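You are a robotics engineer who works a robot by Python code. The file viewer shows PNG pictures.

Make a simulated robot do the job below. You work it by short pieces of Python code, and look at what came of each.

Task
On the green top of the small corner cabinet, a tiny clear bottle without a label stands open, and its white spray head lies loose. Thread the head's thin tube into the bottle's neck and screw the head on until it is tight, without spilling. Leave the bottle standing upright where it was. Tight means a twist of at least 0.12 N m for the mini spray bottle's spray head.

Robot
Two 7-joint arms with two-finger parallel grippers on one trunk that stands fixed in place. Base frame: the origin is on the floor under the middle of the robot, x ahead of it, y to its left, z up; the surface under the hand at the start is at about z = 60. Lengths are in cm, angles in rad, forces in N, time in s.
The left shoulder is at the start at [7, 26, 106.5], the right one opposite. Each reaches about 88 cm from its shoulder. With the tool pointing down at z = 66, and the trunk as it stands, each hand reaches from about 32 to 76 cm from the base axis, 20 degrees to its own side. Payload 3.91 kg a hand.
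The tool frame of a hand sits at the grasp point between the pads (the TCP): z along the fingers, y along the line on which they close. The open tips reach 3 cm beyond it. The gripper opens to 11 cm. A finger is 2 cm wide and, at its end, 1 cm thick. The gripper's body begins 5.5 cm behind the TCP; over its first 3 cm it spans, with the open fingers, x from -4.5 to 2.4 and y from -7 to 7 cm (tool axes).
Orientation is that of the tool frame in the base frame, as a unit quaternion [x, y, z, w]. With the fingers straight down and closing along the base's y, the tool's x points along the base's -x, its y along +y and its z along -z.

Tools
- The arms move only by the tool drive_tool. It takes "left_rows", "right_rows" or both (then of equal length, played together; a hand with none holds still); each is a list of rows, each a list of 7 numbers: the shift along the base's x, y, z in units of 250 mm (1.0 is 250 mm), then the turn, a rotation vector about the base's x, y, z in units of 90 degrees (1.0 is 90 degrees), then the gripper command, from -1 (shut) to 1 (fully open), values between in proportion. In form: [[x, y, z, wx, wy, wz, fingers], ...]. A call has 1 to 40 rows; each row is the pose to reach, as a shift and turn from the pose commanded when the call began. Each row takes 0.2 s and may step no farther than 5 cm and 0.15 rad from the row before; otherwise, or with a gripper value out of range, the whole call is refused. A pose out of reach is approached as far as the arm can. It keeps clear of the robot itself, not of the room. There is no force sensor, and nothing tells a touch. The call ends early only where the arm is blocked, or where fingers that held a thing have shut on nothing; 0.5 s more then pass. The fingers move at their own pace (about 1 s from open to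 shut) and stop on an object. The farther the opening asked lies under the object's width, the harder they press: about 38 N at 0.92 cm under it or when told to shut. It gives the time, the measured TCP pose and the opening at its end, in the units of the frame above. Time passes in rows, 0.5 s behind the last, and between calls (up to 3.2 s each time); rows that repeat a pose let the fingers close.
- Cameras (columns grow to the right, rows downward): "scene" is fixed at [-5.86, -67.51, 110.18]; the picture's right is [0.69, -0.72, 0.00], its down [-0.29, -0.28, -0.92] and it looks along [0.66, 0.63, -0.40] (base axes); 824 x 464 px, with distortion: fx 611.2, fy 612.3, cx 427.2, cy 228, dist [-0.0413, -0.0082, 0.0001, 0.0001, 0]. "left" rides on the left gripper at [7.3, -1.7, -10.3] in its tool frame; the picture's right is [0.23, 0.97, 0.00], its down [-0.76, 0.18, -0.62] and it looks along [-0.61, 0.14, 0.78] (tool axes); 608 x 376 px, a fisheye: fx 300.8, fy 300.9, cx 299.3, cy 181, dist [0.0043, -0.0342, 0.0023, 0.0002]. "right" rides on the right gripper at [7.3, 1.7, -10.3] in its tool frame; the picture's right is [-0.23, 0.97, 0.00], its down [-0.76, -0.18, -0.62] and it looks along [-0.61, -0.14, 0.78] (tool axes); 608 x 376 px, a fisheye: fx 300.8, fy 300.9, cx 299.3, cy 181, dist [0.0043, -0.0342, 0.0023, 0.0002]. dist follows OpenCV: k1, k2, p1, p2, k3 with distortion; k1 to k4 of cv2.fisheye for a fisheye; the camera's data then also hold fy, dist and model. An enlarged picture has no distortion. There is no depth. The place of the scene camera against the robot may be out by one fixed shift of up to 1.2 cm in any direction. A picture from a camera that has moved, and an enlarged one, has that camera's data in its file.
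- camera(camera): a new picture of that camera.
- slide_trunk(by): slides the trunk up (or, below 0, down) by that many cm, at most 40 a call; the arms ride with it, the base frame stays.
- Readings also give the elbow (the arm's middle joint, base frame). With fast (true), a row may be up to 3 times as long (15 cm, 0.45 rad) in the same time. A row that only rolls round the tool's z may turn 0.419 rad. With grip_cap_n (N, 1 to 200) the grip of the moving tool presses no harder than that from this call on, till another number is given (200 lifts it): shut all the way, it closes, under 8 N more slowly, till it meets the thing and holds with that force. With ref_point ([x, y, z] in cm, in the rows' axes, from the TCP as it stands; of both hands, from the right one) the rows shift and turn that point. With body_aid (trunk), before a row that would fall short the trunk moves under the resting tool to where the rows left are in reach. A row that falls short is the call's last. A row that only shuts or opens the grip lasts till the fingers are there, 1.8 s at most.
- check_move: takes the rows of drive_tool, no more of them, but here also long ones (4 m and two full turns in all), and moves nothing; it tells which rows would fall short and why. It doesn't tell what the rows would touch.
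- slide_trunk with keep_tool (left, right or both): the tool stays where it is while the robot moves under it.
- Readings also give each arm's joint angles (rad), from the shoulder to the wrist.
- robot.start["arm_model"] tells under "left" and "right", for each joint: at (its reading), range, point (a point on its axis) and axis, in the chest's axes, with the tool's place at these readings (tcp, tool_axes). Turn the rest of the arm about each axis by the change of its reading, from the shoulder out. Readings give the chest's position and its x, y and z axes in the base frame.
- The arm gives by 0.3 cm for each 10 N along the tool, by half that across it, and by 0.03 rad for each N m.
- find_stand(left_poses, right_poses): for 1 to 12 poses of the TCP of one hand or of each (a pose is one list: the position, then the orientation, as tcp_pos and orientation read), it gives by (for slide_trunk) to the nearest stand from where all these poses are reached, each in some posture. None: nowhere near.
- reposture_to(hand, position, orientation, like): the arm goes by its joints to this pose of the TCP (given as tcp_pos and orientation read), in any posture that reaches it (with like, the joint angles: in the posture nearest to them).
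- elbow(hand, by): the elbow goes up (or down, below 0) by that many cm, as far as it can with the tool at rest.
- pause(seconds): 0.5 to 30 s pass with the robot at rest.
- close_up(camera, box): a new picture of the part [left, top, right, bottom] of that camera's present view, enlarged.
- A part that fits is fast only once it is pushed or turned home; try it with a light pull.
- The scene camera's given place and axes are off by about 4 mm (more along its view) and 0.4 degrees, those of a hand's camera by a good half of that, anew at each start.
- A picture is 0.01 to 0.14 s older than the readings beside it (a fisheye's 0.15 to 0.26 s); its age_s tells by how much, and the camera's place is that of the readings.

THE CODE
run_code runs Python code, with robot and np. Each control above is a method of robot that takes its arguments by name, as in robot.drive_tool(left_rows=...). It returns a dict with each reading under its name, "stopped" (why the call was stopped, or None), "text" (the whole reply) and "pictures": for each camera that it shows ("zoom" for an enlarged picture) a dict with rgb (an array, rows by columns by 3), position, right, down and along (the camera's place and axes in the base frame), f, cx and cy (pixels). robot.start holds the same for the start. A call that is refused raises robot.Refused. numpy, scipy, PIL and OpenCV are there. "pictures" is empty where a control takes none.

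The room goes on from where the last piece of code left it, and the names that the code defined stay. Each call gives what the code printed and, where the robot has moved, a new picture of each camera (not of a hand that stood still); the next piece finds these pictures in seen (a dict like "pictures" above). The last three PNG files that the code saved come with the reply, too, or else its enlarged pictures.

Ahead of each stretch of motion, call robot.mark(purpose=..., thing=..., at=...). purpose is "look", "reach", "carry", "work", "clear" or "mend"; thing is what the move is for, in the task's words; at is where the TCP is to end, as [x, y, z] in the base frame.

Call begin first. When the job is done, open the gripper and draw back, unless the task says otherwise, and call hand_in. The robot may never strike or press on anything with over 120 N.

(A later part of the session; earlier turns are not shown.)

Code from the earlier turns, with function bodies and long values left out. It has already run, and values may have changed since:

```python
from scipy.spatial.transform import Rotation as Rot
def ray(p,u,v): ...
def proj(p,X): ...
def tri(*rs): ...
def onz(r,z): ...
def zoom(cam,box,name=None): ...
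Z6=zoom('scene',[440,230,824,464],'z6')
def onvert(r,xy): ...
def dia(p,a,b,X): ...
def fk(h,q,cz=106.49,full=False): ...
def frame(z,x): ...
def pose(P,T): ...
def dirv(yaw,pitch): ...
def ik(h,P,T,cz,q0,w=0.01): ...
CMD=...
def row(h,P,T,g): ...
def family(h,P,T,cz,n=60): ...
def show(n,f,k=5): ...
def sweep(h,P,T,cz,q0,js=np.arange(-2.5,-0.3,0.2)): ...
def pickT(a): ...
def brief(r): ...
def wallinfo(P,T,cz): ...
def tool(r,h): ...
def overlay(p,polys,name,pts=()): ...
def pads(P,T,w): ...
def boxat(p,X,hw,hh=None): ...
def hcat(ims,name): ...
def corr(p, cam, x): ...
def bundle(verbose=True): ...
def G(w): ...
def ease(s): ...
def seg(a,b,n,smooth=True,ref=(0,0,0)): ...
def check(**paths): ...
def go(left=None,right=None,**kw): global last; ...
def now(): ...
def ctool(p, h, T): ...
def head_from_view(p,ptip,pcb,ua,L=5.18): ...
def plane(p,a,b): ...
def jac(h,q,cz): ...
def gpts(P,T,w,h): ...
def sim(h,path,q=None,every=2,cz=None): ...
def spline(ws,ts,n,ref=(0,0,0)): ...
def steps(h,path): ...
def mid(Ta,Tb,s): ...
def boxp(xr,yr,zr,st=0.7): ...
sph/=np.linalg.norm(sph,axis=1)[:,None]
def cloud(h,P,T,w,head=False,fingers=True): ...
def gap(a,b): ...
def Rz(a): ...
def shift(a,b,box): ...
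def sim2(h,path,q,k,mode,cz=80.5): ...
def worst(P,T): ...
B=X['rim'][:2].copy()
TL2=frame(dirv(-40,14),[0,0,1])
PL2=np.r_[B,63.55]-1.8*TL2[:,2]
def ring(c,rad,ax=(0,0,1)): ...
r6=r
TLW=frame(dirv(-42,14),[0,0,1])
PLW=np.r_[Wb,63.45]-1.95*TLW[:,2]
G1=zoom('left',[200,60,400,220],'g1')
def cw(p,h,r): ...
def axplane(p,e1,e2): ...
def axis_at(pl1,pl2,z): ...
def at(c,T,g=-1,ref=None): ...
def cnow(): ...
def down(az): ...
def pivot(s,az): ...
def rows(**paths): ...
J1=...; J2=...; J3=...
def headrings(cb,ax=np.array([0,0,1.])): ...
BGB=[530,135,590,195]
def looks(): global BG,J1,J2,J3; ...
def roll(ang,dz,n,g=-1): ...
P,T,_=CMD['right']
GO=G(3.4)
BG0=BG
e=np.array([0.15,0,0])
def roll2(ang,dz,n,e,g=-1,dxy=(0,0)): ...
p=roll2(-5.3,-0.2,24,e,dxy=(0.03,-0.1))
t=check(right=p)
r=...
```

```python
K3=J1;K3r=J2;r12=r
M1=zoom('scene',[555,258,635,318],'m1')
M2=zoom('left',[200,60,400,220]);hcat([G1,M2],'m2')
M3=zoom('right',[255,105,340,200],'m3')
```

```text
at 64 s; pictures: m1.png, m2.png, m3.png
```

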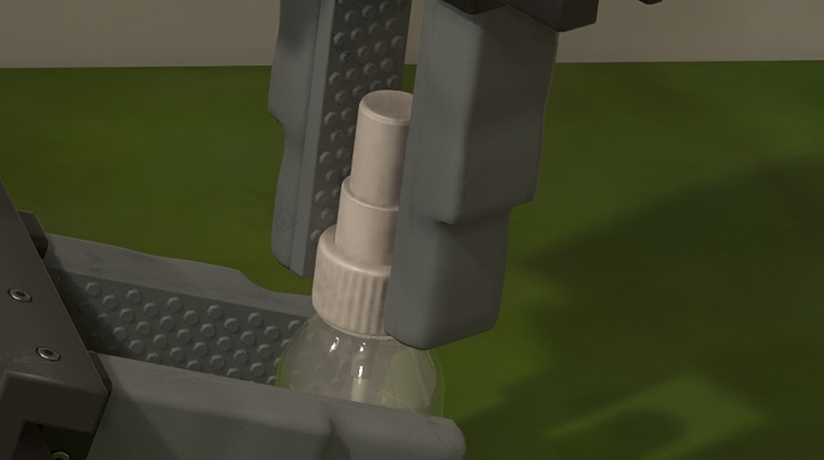

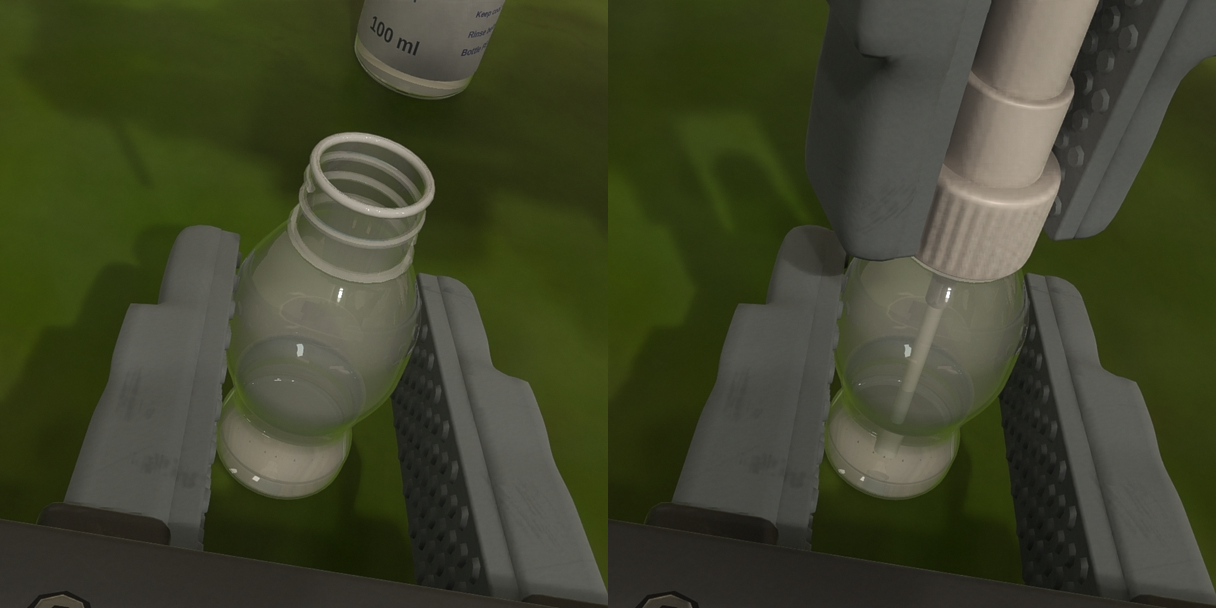

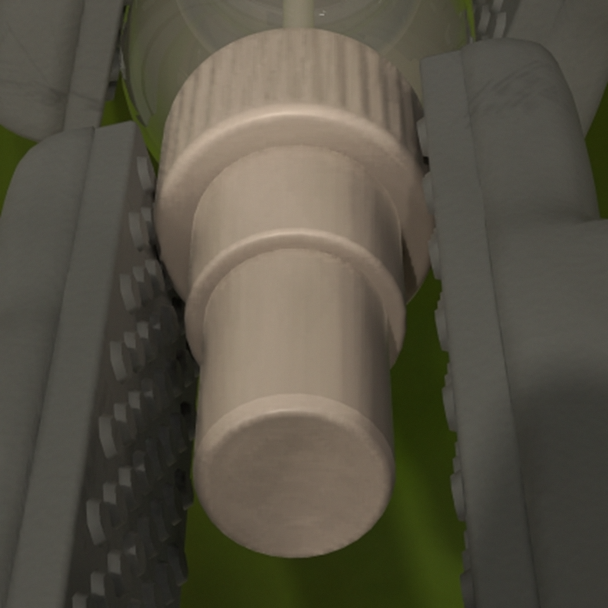

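```python
P,T,_=CMD['right']
p=[[P,T,-1]]+roll2(-0.42,0,6,np.array([0.28,0,0]))
t=check(right=p);print(t)
if t.startswith('every'):
    robot.mark(purpose='work',thing='screw the spray head tight',at=[float(a) for a in p[-1][0]])
    r=go(right=p,grip_cap_n=16);print(r['text']);looks()
    M4=zoom('left',[275,85,355,150]);M5=zoom('right',[255,105,340,200]);hcat([M4,M5],'m4')
```

```text
every row is in reach
t 66.0 stopped None chest [0.08, 0.01, 80.49]
right [ 65.35 -31.44  68.82] err [ 0.026 -0.077 -0.06 ] [0.003 0.003 0.006] w 2.05 q [2.032, 0.305, -2.253, 0.948, -1.41, 0.663, 2.84] elbow [40.54, -35.03, 95.01]
time: 66.0
left_tcp_pos: [63.96, -30.09, 63.81]
left_orientation: [0.736, -0.285, 0.573, 0.222]
left_width: 2.99
left_joint angles: [1.56, -0.349, -1.957, 1.063, -0.098, -0.616, -1.164]
left_elbow: [41.54, 10.48, 79.03]
right_tcp_pos: [65.35, -31.44, 68.82]
right_orientation: [0.355, 0.935, 0.001, -0.002]
right_width: 2.05
right_joint angles: [2.032, 0.305, -2.253, 0.948, -1.41, 0.663, 2.84]
right_elbow: [40.54, -35.03, 95.01]
right joints allow a turn about the tool's z of: [0.175, -6.109]
trunk travel left (down, up): [-31.5, 62.5]
chest position: [0.08, 0.01, 80.49]
chest axes: [[1.0, 0.0, -0.0003], [0.0, 1.0, 0.0002], [0.0003, -0.0002, 1.0]]
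bg shift px ((-11.443611314014618, -12.39890283992014), 0.6729034871875) f 1042.8
at 66 s; pictures: scene, right, j3.png, j12.png, m4.png
```

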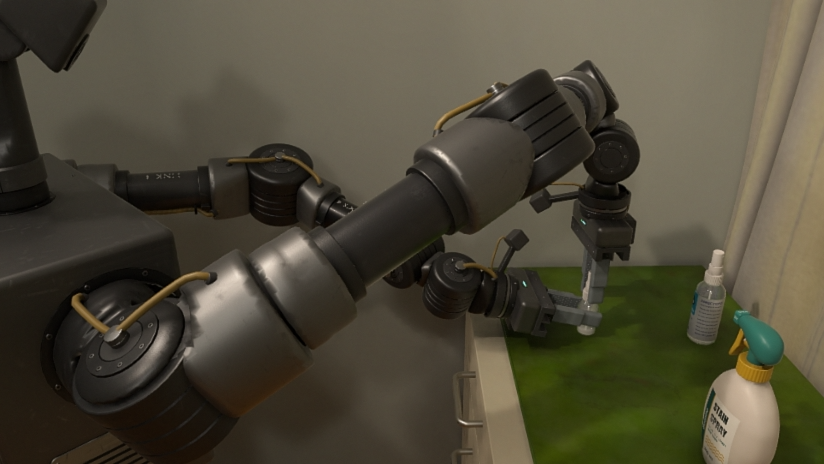

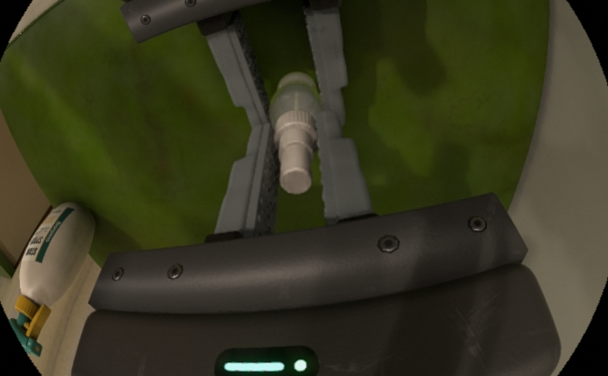

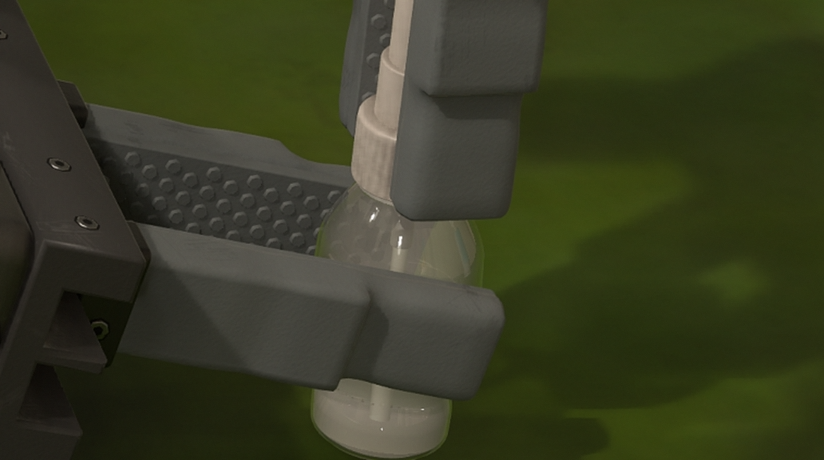

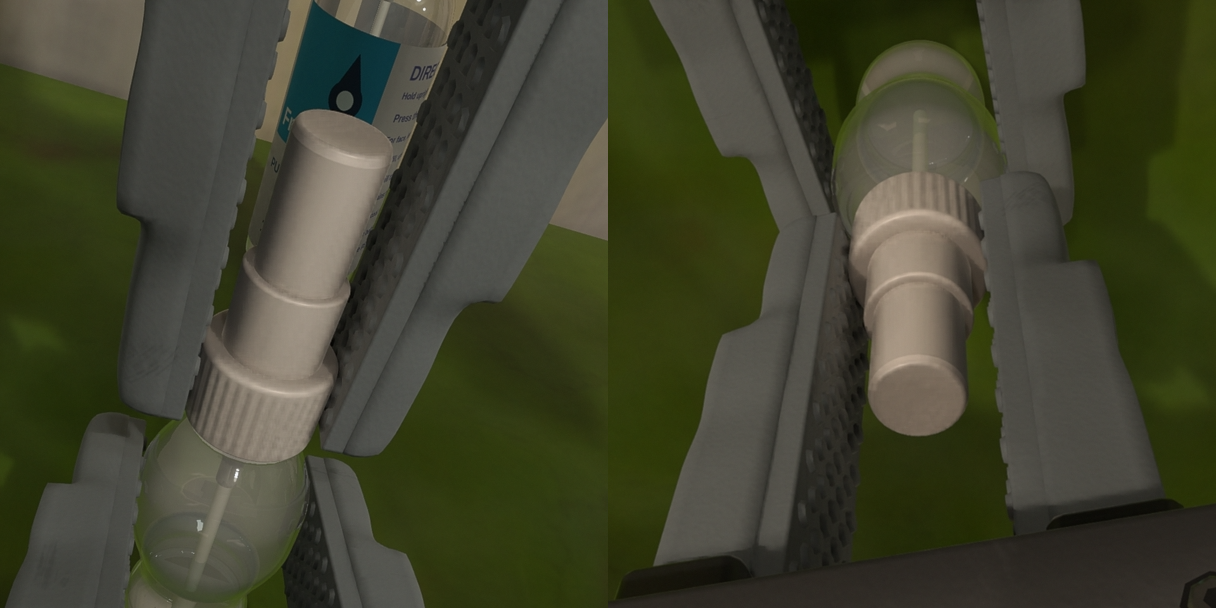

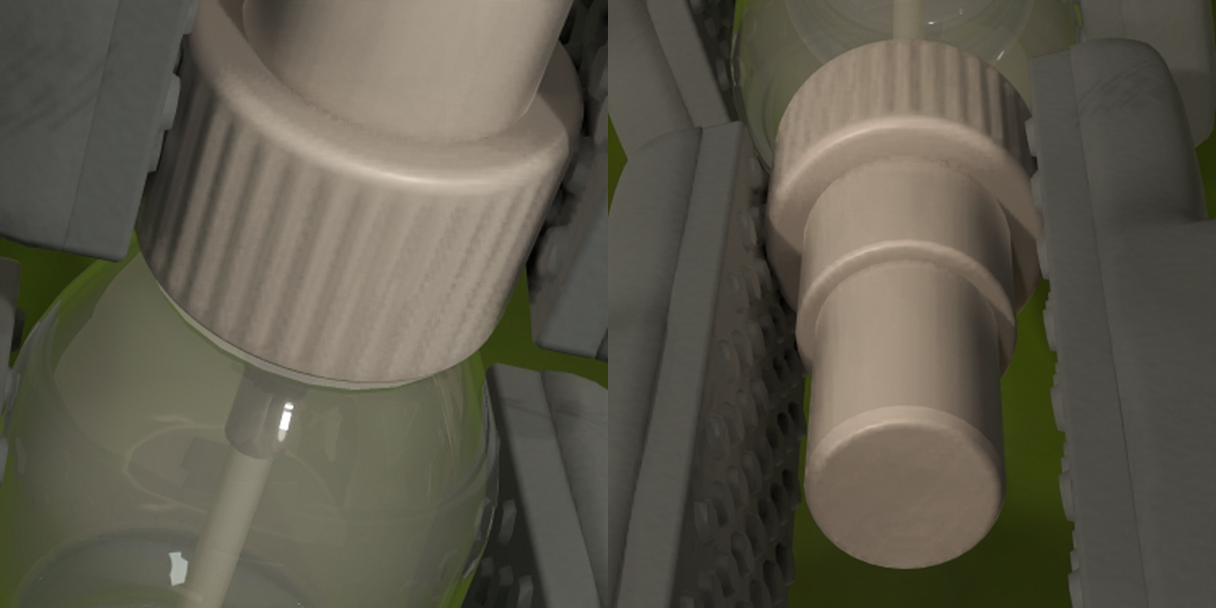

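```python
K4=J1;BGt=BG
P,T,_=CMD['right']
p=[[P+[0,0,0.15],T,-1],[P+[0,0,0.3],T,-1]]
robot.mark(purpose='work',thing='light pull on the spray head',at=[float(a) for a in p[-1][0]])
r=go(right=p);print(r['left_tcp_pos'],r['left_orientation'])
M6=zoom('left',[275,85,355,150]);hcat([M4,M6],'m4')
BG=zoom('left',BGB);print(shift(BG0,BG,[0,0,608,608]))
```

```text
t 66.8 stopped None chest [0.08, 0.01, 80.49]
right [ 65.3  -31.31  69.04] err [-0.024  0.053 -0.14 ] [0.003 0.001 0.006] w 2.04 q [2.033, 0.305, -2.253, 0.949, -1.412, 0.663, 2.84] elbow [40.83, -34.94, 95.34]
[63.75, -30.03, 63.95] [0.735, -0.283, 0.575, 0.221]
((-20.6024184847966, -7.4910479885033965), 0.272787015625)
at 67 s; pictures: scene, m4.png
```

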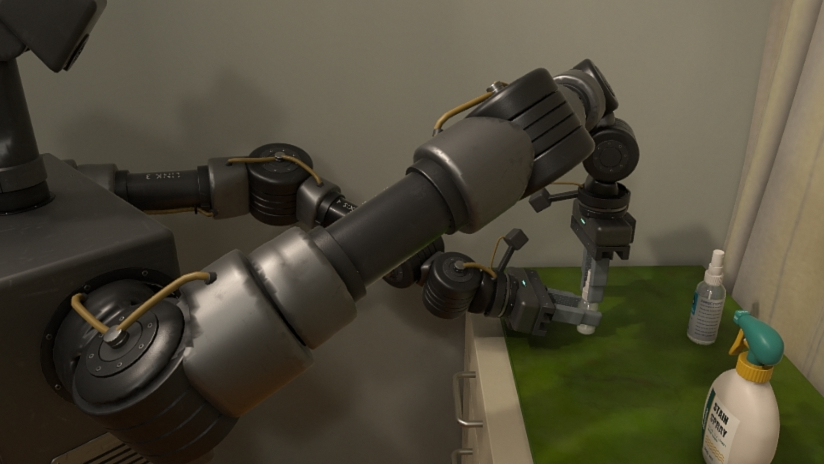

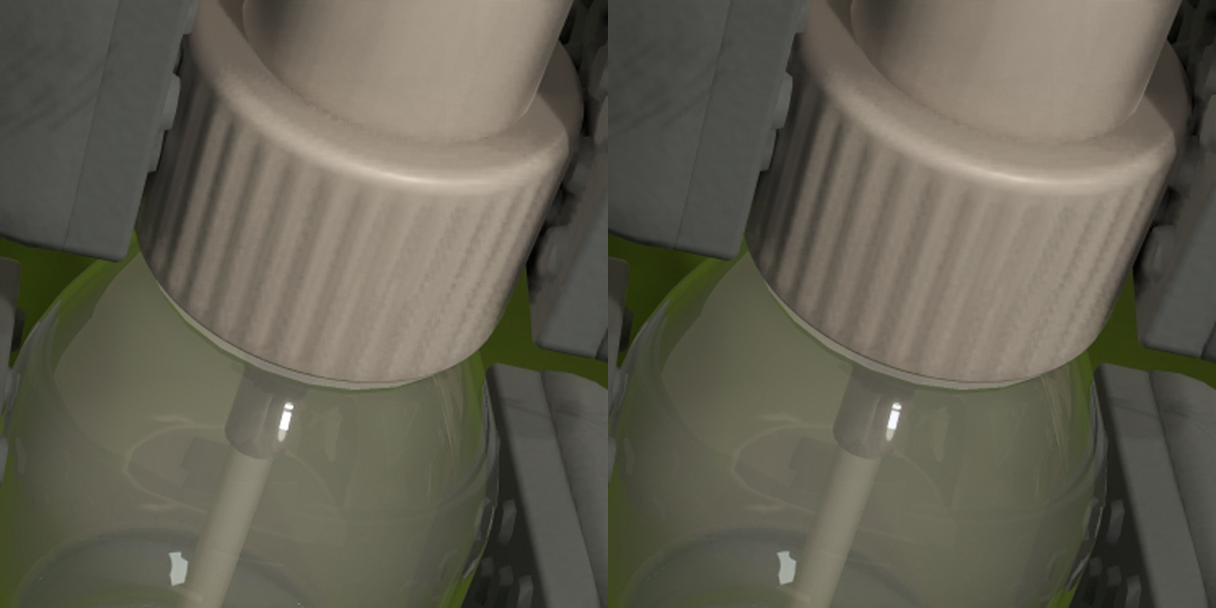

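```python
P,T,_=CMD['right'];GO=G(5)
Te=Rot.from_rotvec(np.radians(22)*np.array([0.35,-0.937,0])).as_matrix()@Rz(15)@T
Pe=np.array([56,-37,81.])
p=[[P,T,GO]]+spline([[P,T,GO],[P+[-0.1,0,2.5],mid(T,Te,.1),GO],[P+[-1.0,-0.6,5.8],mid(T,Te,.3),GO],[Pe,Te,GO]],[0,.2,.45,1],12)
print(Te[:,2],steps('right',p))
cl=np.concatenate([cloud('left',*tool(r,'left'),3)]+[sph*0.8+[65.2,-31.25,z] for z in(68,69.1)])
print([round(float(gap(cl,cloud('right',w[0],w[1],5))),1) for w in p])
t=check(right=p);print(t)
if t.startswith('every'):
    robot.mark(purpose='clear',thing='spray head',at=[float(a) for a in Pe])
    r=go(right=p);print(r['left_tcp_pos'],r['left_orientation'])
    BG=zoom('left',BGB);print(shift(BG0,BG,[0,0,608,608]))
    M6=zoom('left',[275,85,355,150]);M7=zoom('left',[200,60,400,220]);hcat([M6,M7],'m4')
    M1=zoom('scene',[525,260,655,345],'m1')
    pb=spline([CMD['left'],[PLW+[0.8,0.35,0.65],TLW,-1],[(PL2+PLW)/2+[0,0.2,0.9],mid(TL2,TLW,.5),-1],[PL2+[-0.7,-0.1,0.7],TL2,-1],[PL2+[0,0,-0.03],TL2,-1]],[0,.2,.5,.8,1],14)
    print([round(float(fk('left',q,80.5,True)[2][3][:2].sum()),1) for q in sim2('left',pb,r['left_joint angles'],0.015,'mid')],check(left=pb))
```

```text
[ 0.351  0.131 -0.927] (np.float64(2.3741223331849586), 0.06650317663982713)
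[1.4, 1.7, 1.7, 1.7, 1.8, 2.3, 3.2, 4.4, 6.0, 7.1, 8.0, 8.8, 9.1]
every row is in reach
t 70.5 stopped None chest [0.07, 0.0, 80.47]
right [ 56.08 -37.09  81.08] err [ 0.08 -0.09  0.08] [-0.001 -0.003 -0.004] w 4.95 q [2.426, 0.831, -2.058, 1.689, -1.321, 0.396, 2.904] elbow [26.29, -52.08, 100.05]
[63.8, -30.01, 63.86] [0.736, -0.281, 0.575, 0.22]
((-3.8663293830343264, -2.469886718361579), 0.7012694954296875)
[52.0, 52.1, 52.3, 52.5, 52.7, 52.8, 52.7, 52.5, 52.1, 51.6, 51.1, 50.7, 50.5, 50.4] every row is in reach
at 70 s; pictures: scene, right, m4.png, m1.png
```

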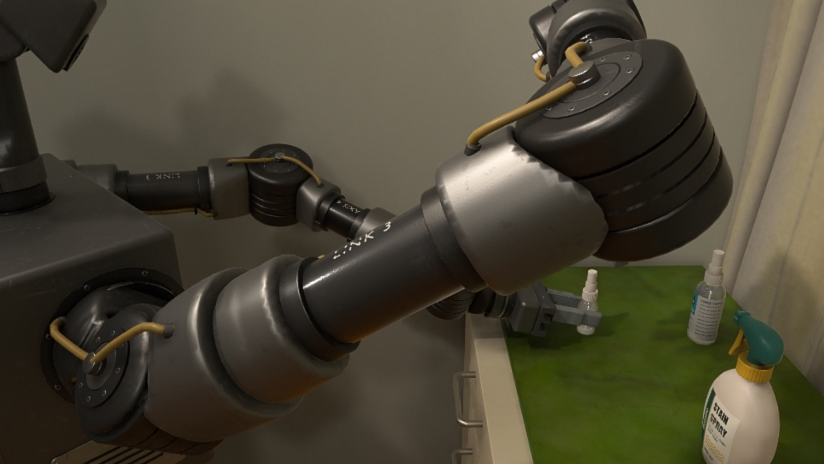

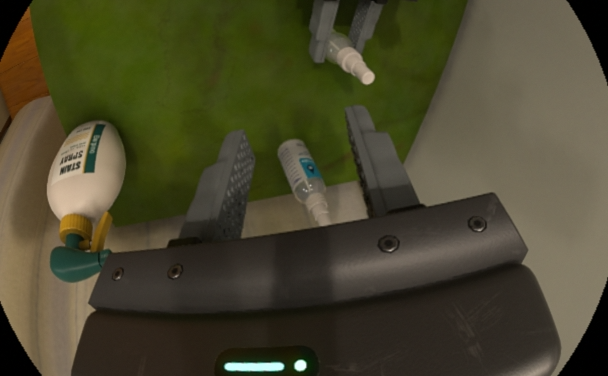

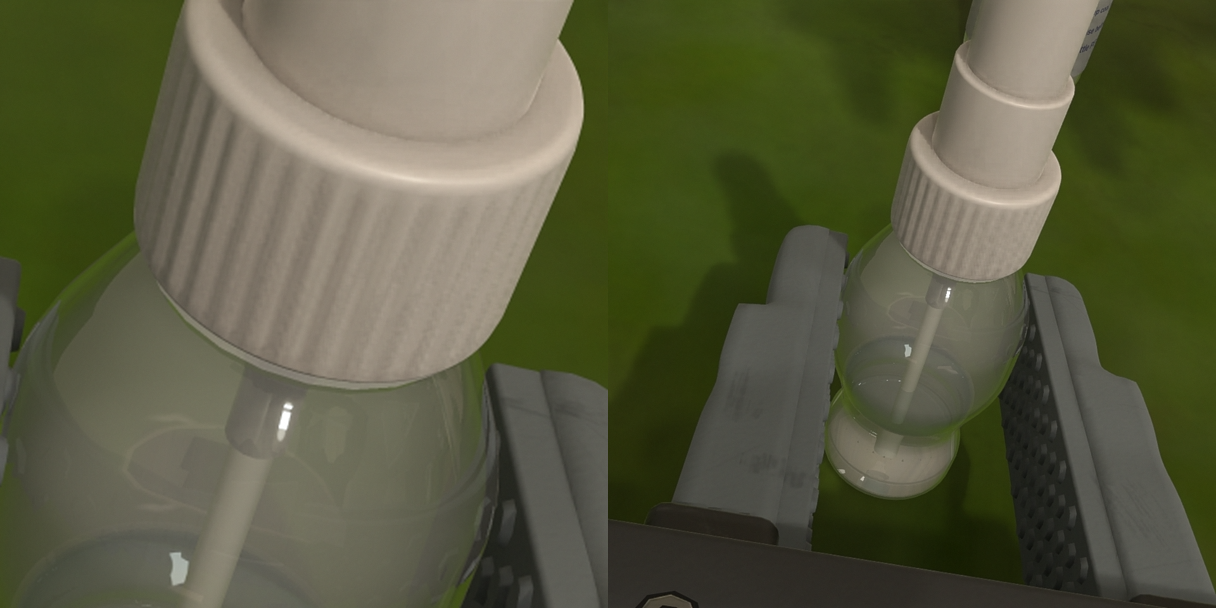

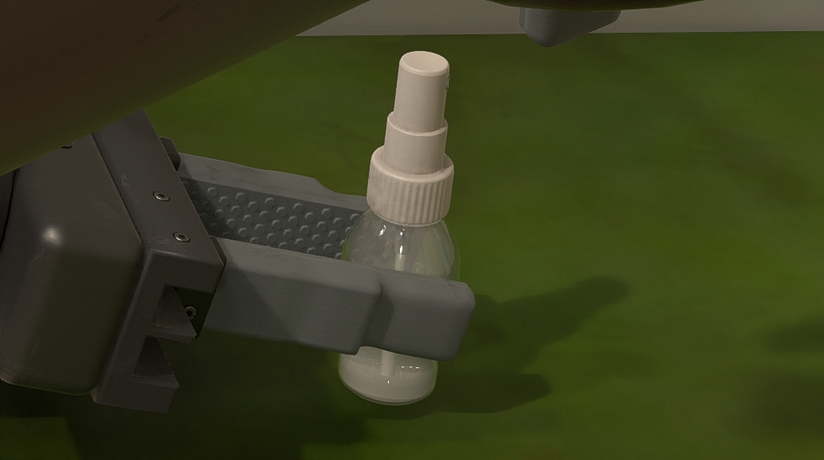

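```python
pb=spline([CMD['left'],[PLW+[0.8,0.3,0.65],TLW,-1],[(PL2+PLW)/2+[0,0.0,0.9],mid(TL2,TLW,.6),-1],[PL2+[-0.6,-0.15,0.65],TL2,-1],[PL2+[0,0,-0.1],TL2,-1]],[0,.2,.5,.8,1],14)
t=check(left=pb);print(t,[round(float(fk('left',q,80.5,True)[2][3][:2].sum()),1) for q in sim2('left',pb,r['left_joint angles'],0.015,'mid')])
if t.startswith('every'):
    robot.mark(purpose='carry',thing='bottle',at=[float(a) for a in pb[-1][0]])
    r=go(left=pb);print(r['chest axes'],r6['left_tcp_pos'])
    M1=zoom('scene',[548,250,648,315],'m1')
```

```text
every row is in reach [52.0, 52.1, 52.3, 52.4, 52.5, 52.5, 52.4, 52.2, 51.8, 51.3, 50.9, 50.6, 50.5, 50.4]
t 73.5 stopped None chest [0.06, 0.01, 80.47]
left [ 72.72 -26.74  63.85] err [-0.12   0.086 -0.035] [ 0.003  0.004 -0.003] w 2.99 q [1.504, -0.379, -1.976, 0.688, -0.063, -0.325, -1.208] elbow [41.09, 9.76, 76.83]
[[1.0, 0.0, 0.0], [0.0, 1.0, 0.0002], [0.0, -0.0002, 1.0]] [72.74, -26.68, 63.74]
at 74 s; pictures: scene, left, m1.png
```

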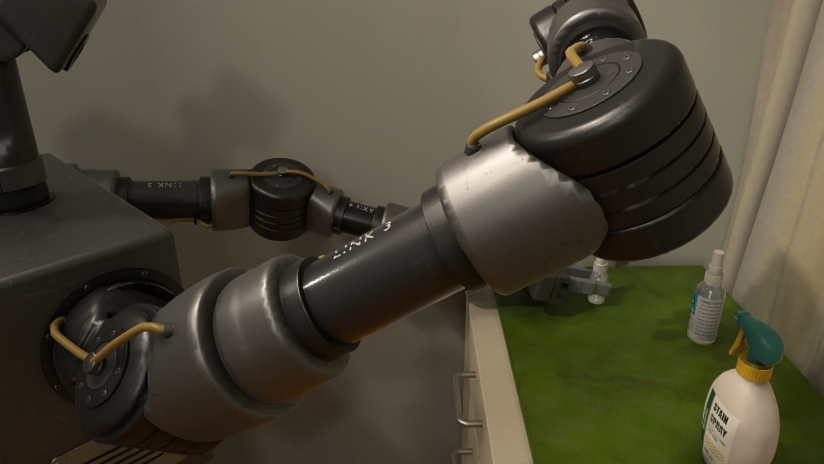

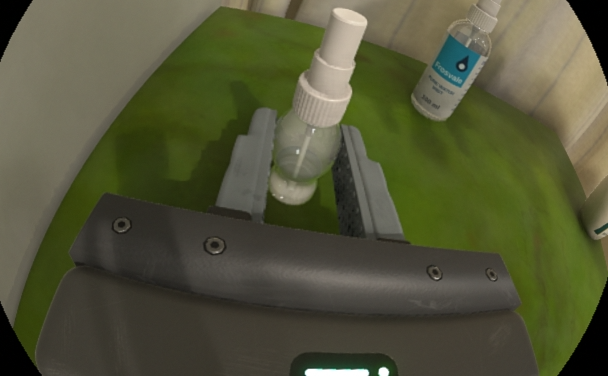

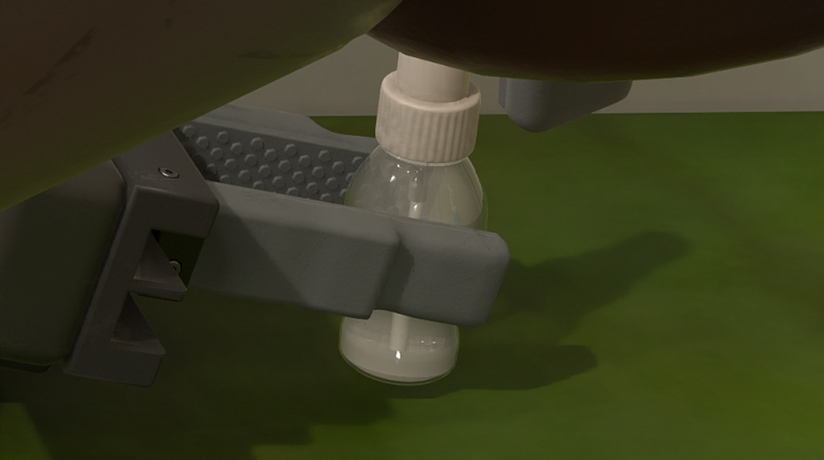

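```python
P,T,_=CMD['left'];GO=G(6.5)
Ta=frame(dirv(-28,14),[0,0,1]);Pa=np.r_[B,64.6]-5.3*Ta[:,2]
Tb=frame(dirv(-25,14),[0,0,1]);Pb=np.array([63.5,-27.0,69.5])
p=[[P,T,GO]]+spline([[P,T,GO],[Pa,Ta,GO],[Pb,Tb,GO]],[0,.5,1],12)
wv=[worst(w[0],w[1])[0] for w in p];print(wv)
bot=np.concatenate([sph*rad+np.r_[B,z] for z,rad in((61.3,1.35),(63.4,1.6),(66,1.2),(68,.9),(69.3,.8))])
gv=[round(float(gap(bot,cloud('left',w[0],w[1],6.5))),1) for w in p];print(gv)
print(gap(cloud('right',*CMD['right'][:2],5),cloud('left',Pb,Tb,6.5)))
t=check(left=p);print(t)
if t.startswith('every') and max(wv)<53.8 and min(gv)>1.2:
    robot.mark(purpose='clear',thing='bottle',at=[float(a) for a in Pb])
    r=go(left=p);print(r['chest axes'])
    M1=zoom('scene',[548,250,648,315],'m1')
    Lf=robot.camera(camera='left')['pictures']['left']
    M2=zoom('left',boxat(Lf,np.r_[B,65.3],75),'m2')
    M3=zoom('scene',[440,230,824,464]);hcat([Z6,M3],'m3')
```

```text
[50.8, 51.1, 51.8, 52.5, 53.0, 53.3, 53.5, 53.6, 53.7, 53.7, 53.3, 53.0, 52.8]
[1.7, 1.7, 1.6, 1.5, 1.5, 1.9, 2.6, 2.9, 3.5, 4.3, 5.2, 5.9, 6.1]
6.471599320255655
every row is in reach
t 77.1 stopped None chest [0.08, 0.01, 80.47]
left [ 63.37 -26.99  69.43] err [-0.13  0.01 -0.07] [0.    0.003 0.001] w 6.52 q [1.585, -0.349, -1.693, 1.162, -0.463, -0.993, -1.044] elbow [41.38, 10.28, 80.89]
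[[1.0, 0.0, -0.0002], [0.0, 1.0, 0.0002], [0.0002, -0.0002, 1.0]]
at 77 s; pictures: scene, left, m1.png, m2.png, m3.png
```

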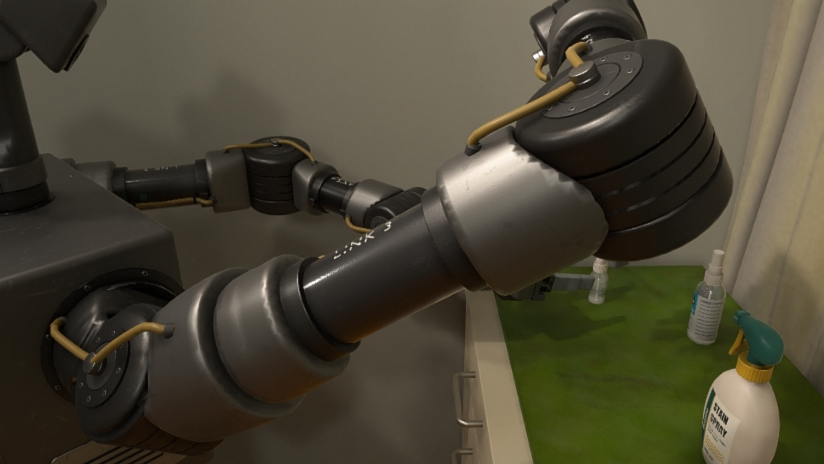

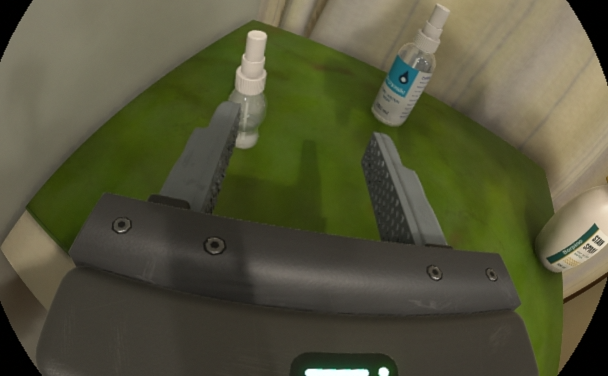

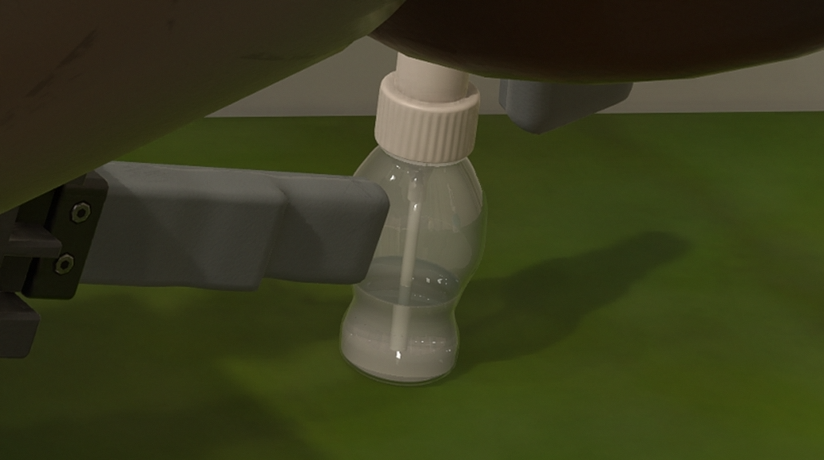

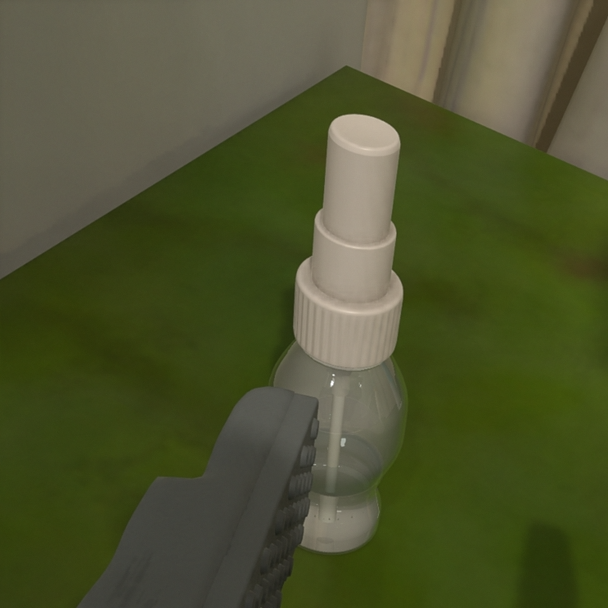

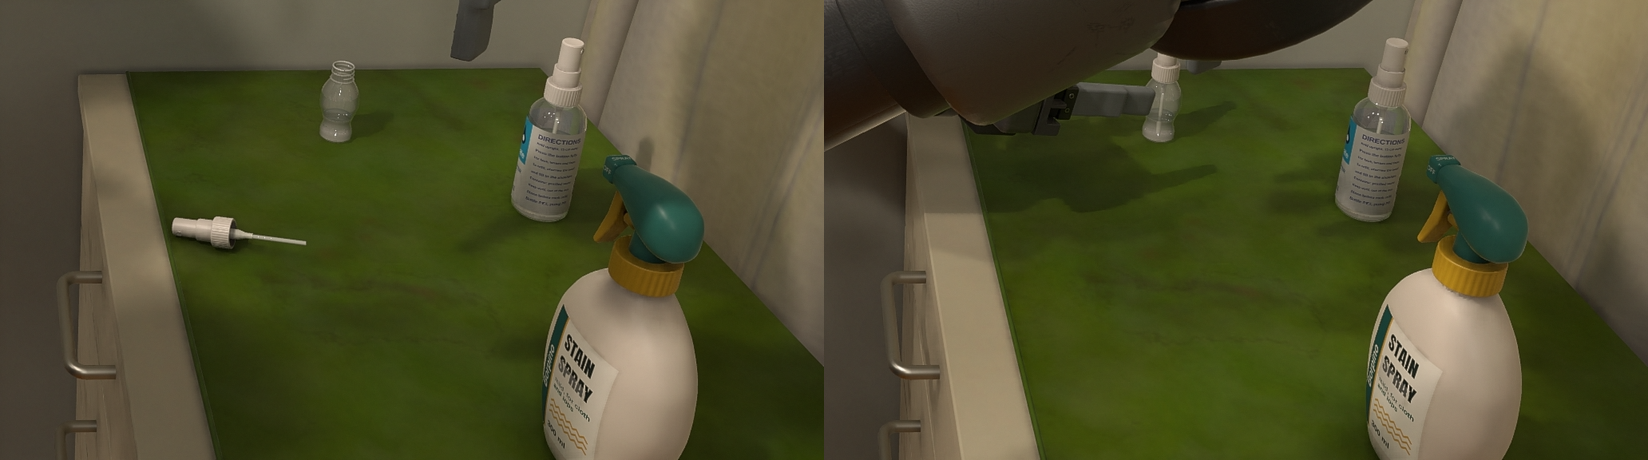

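Request:
hand_in()

```text
Handed in.
```

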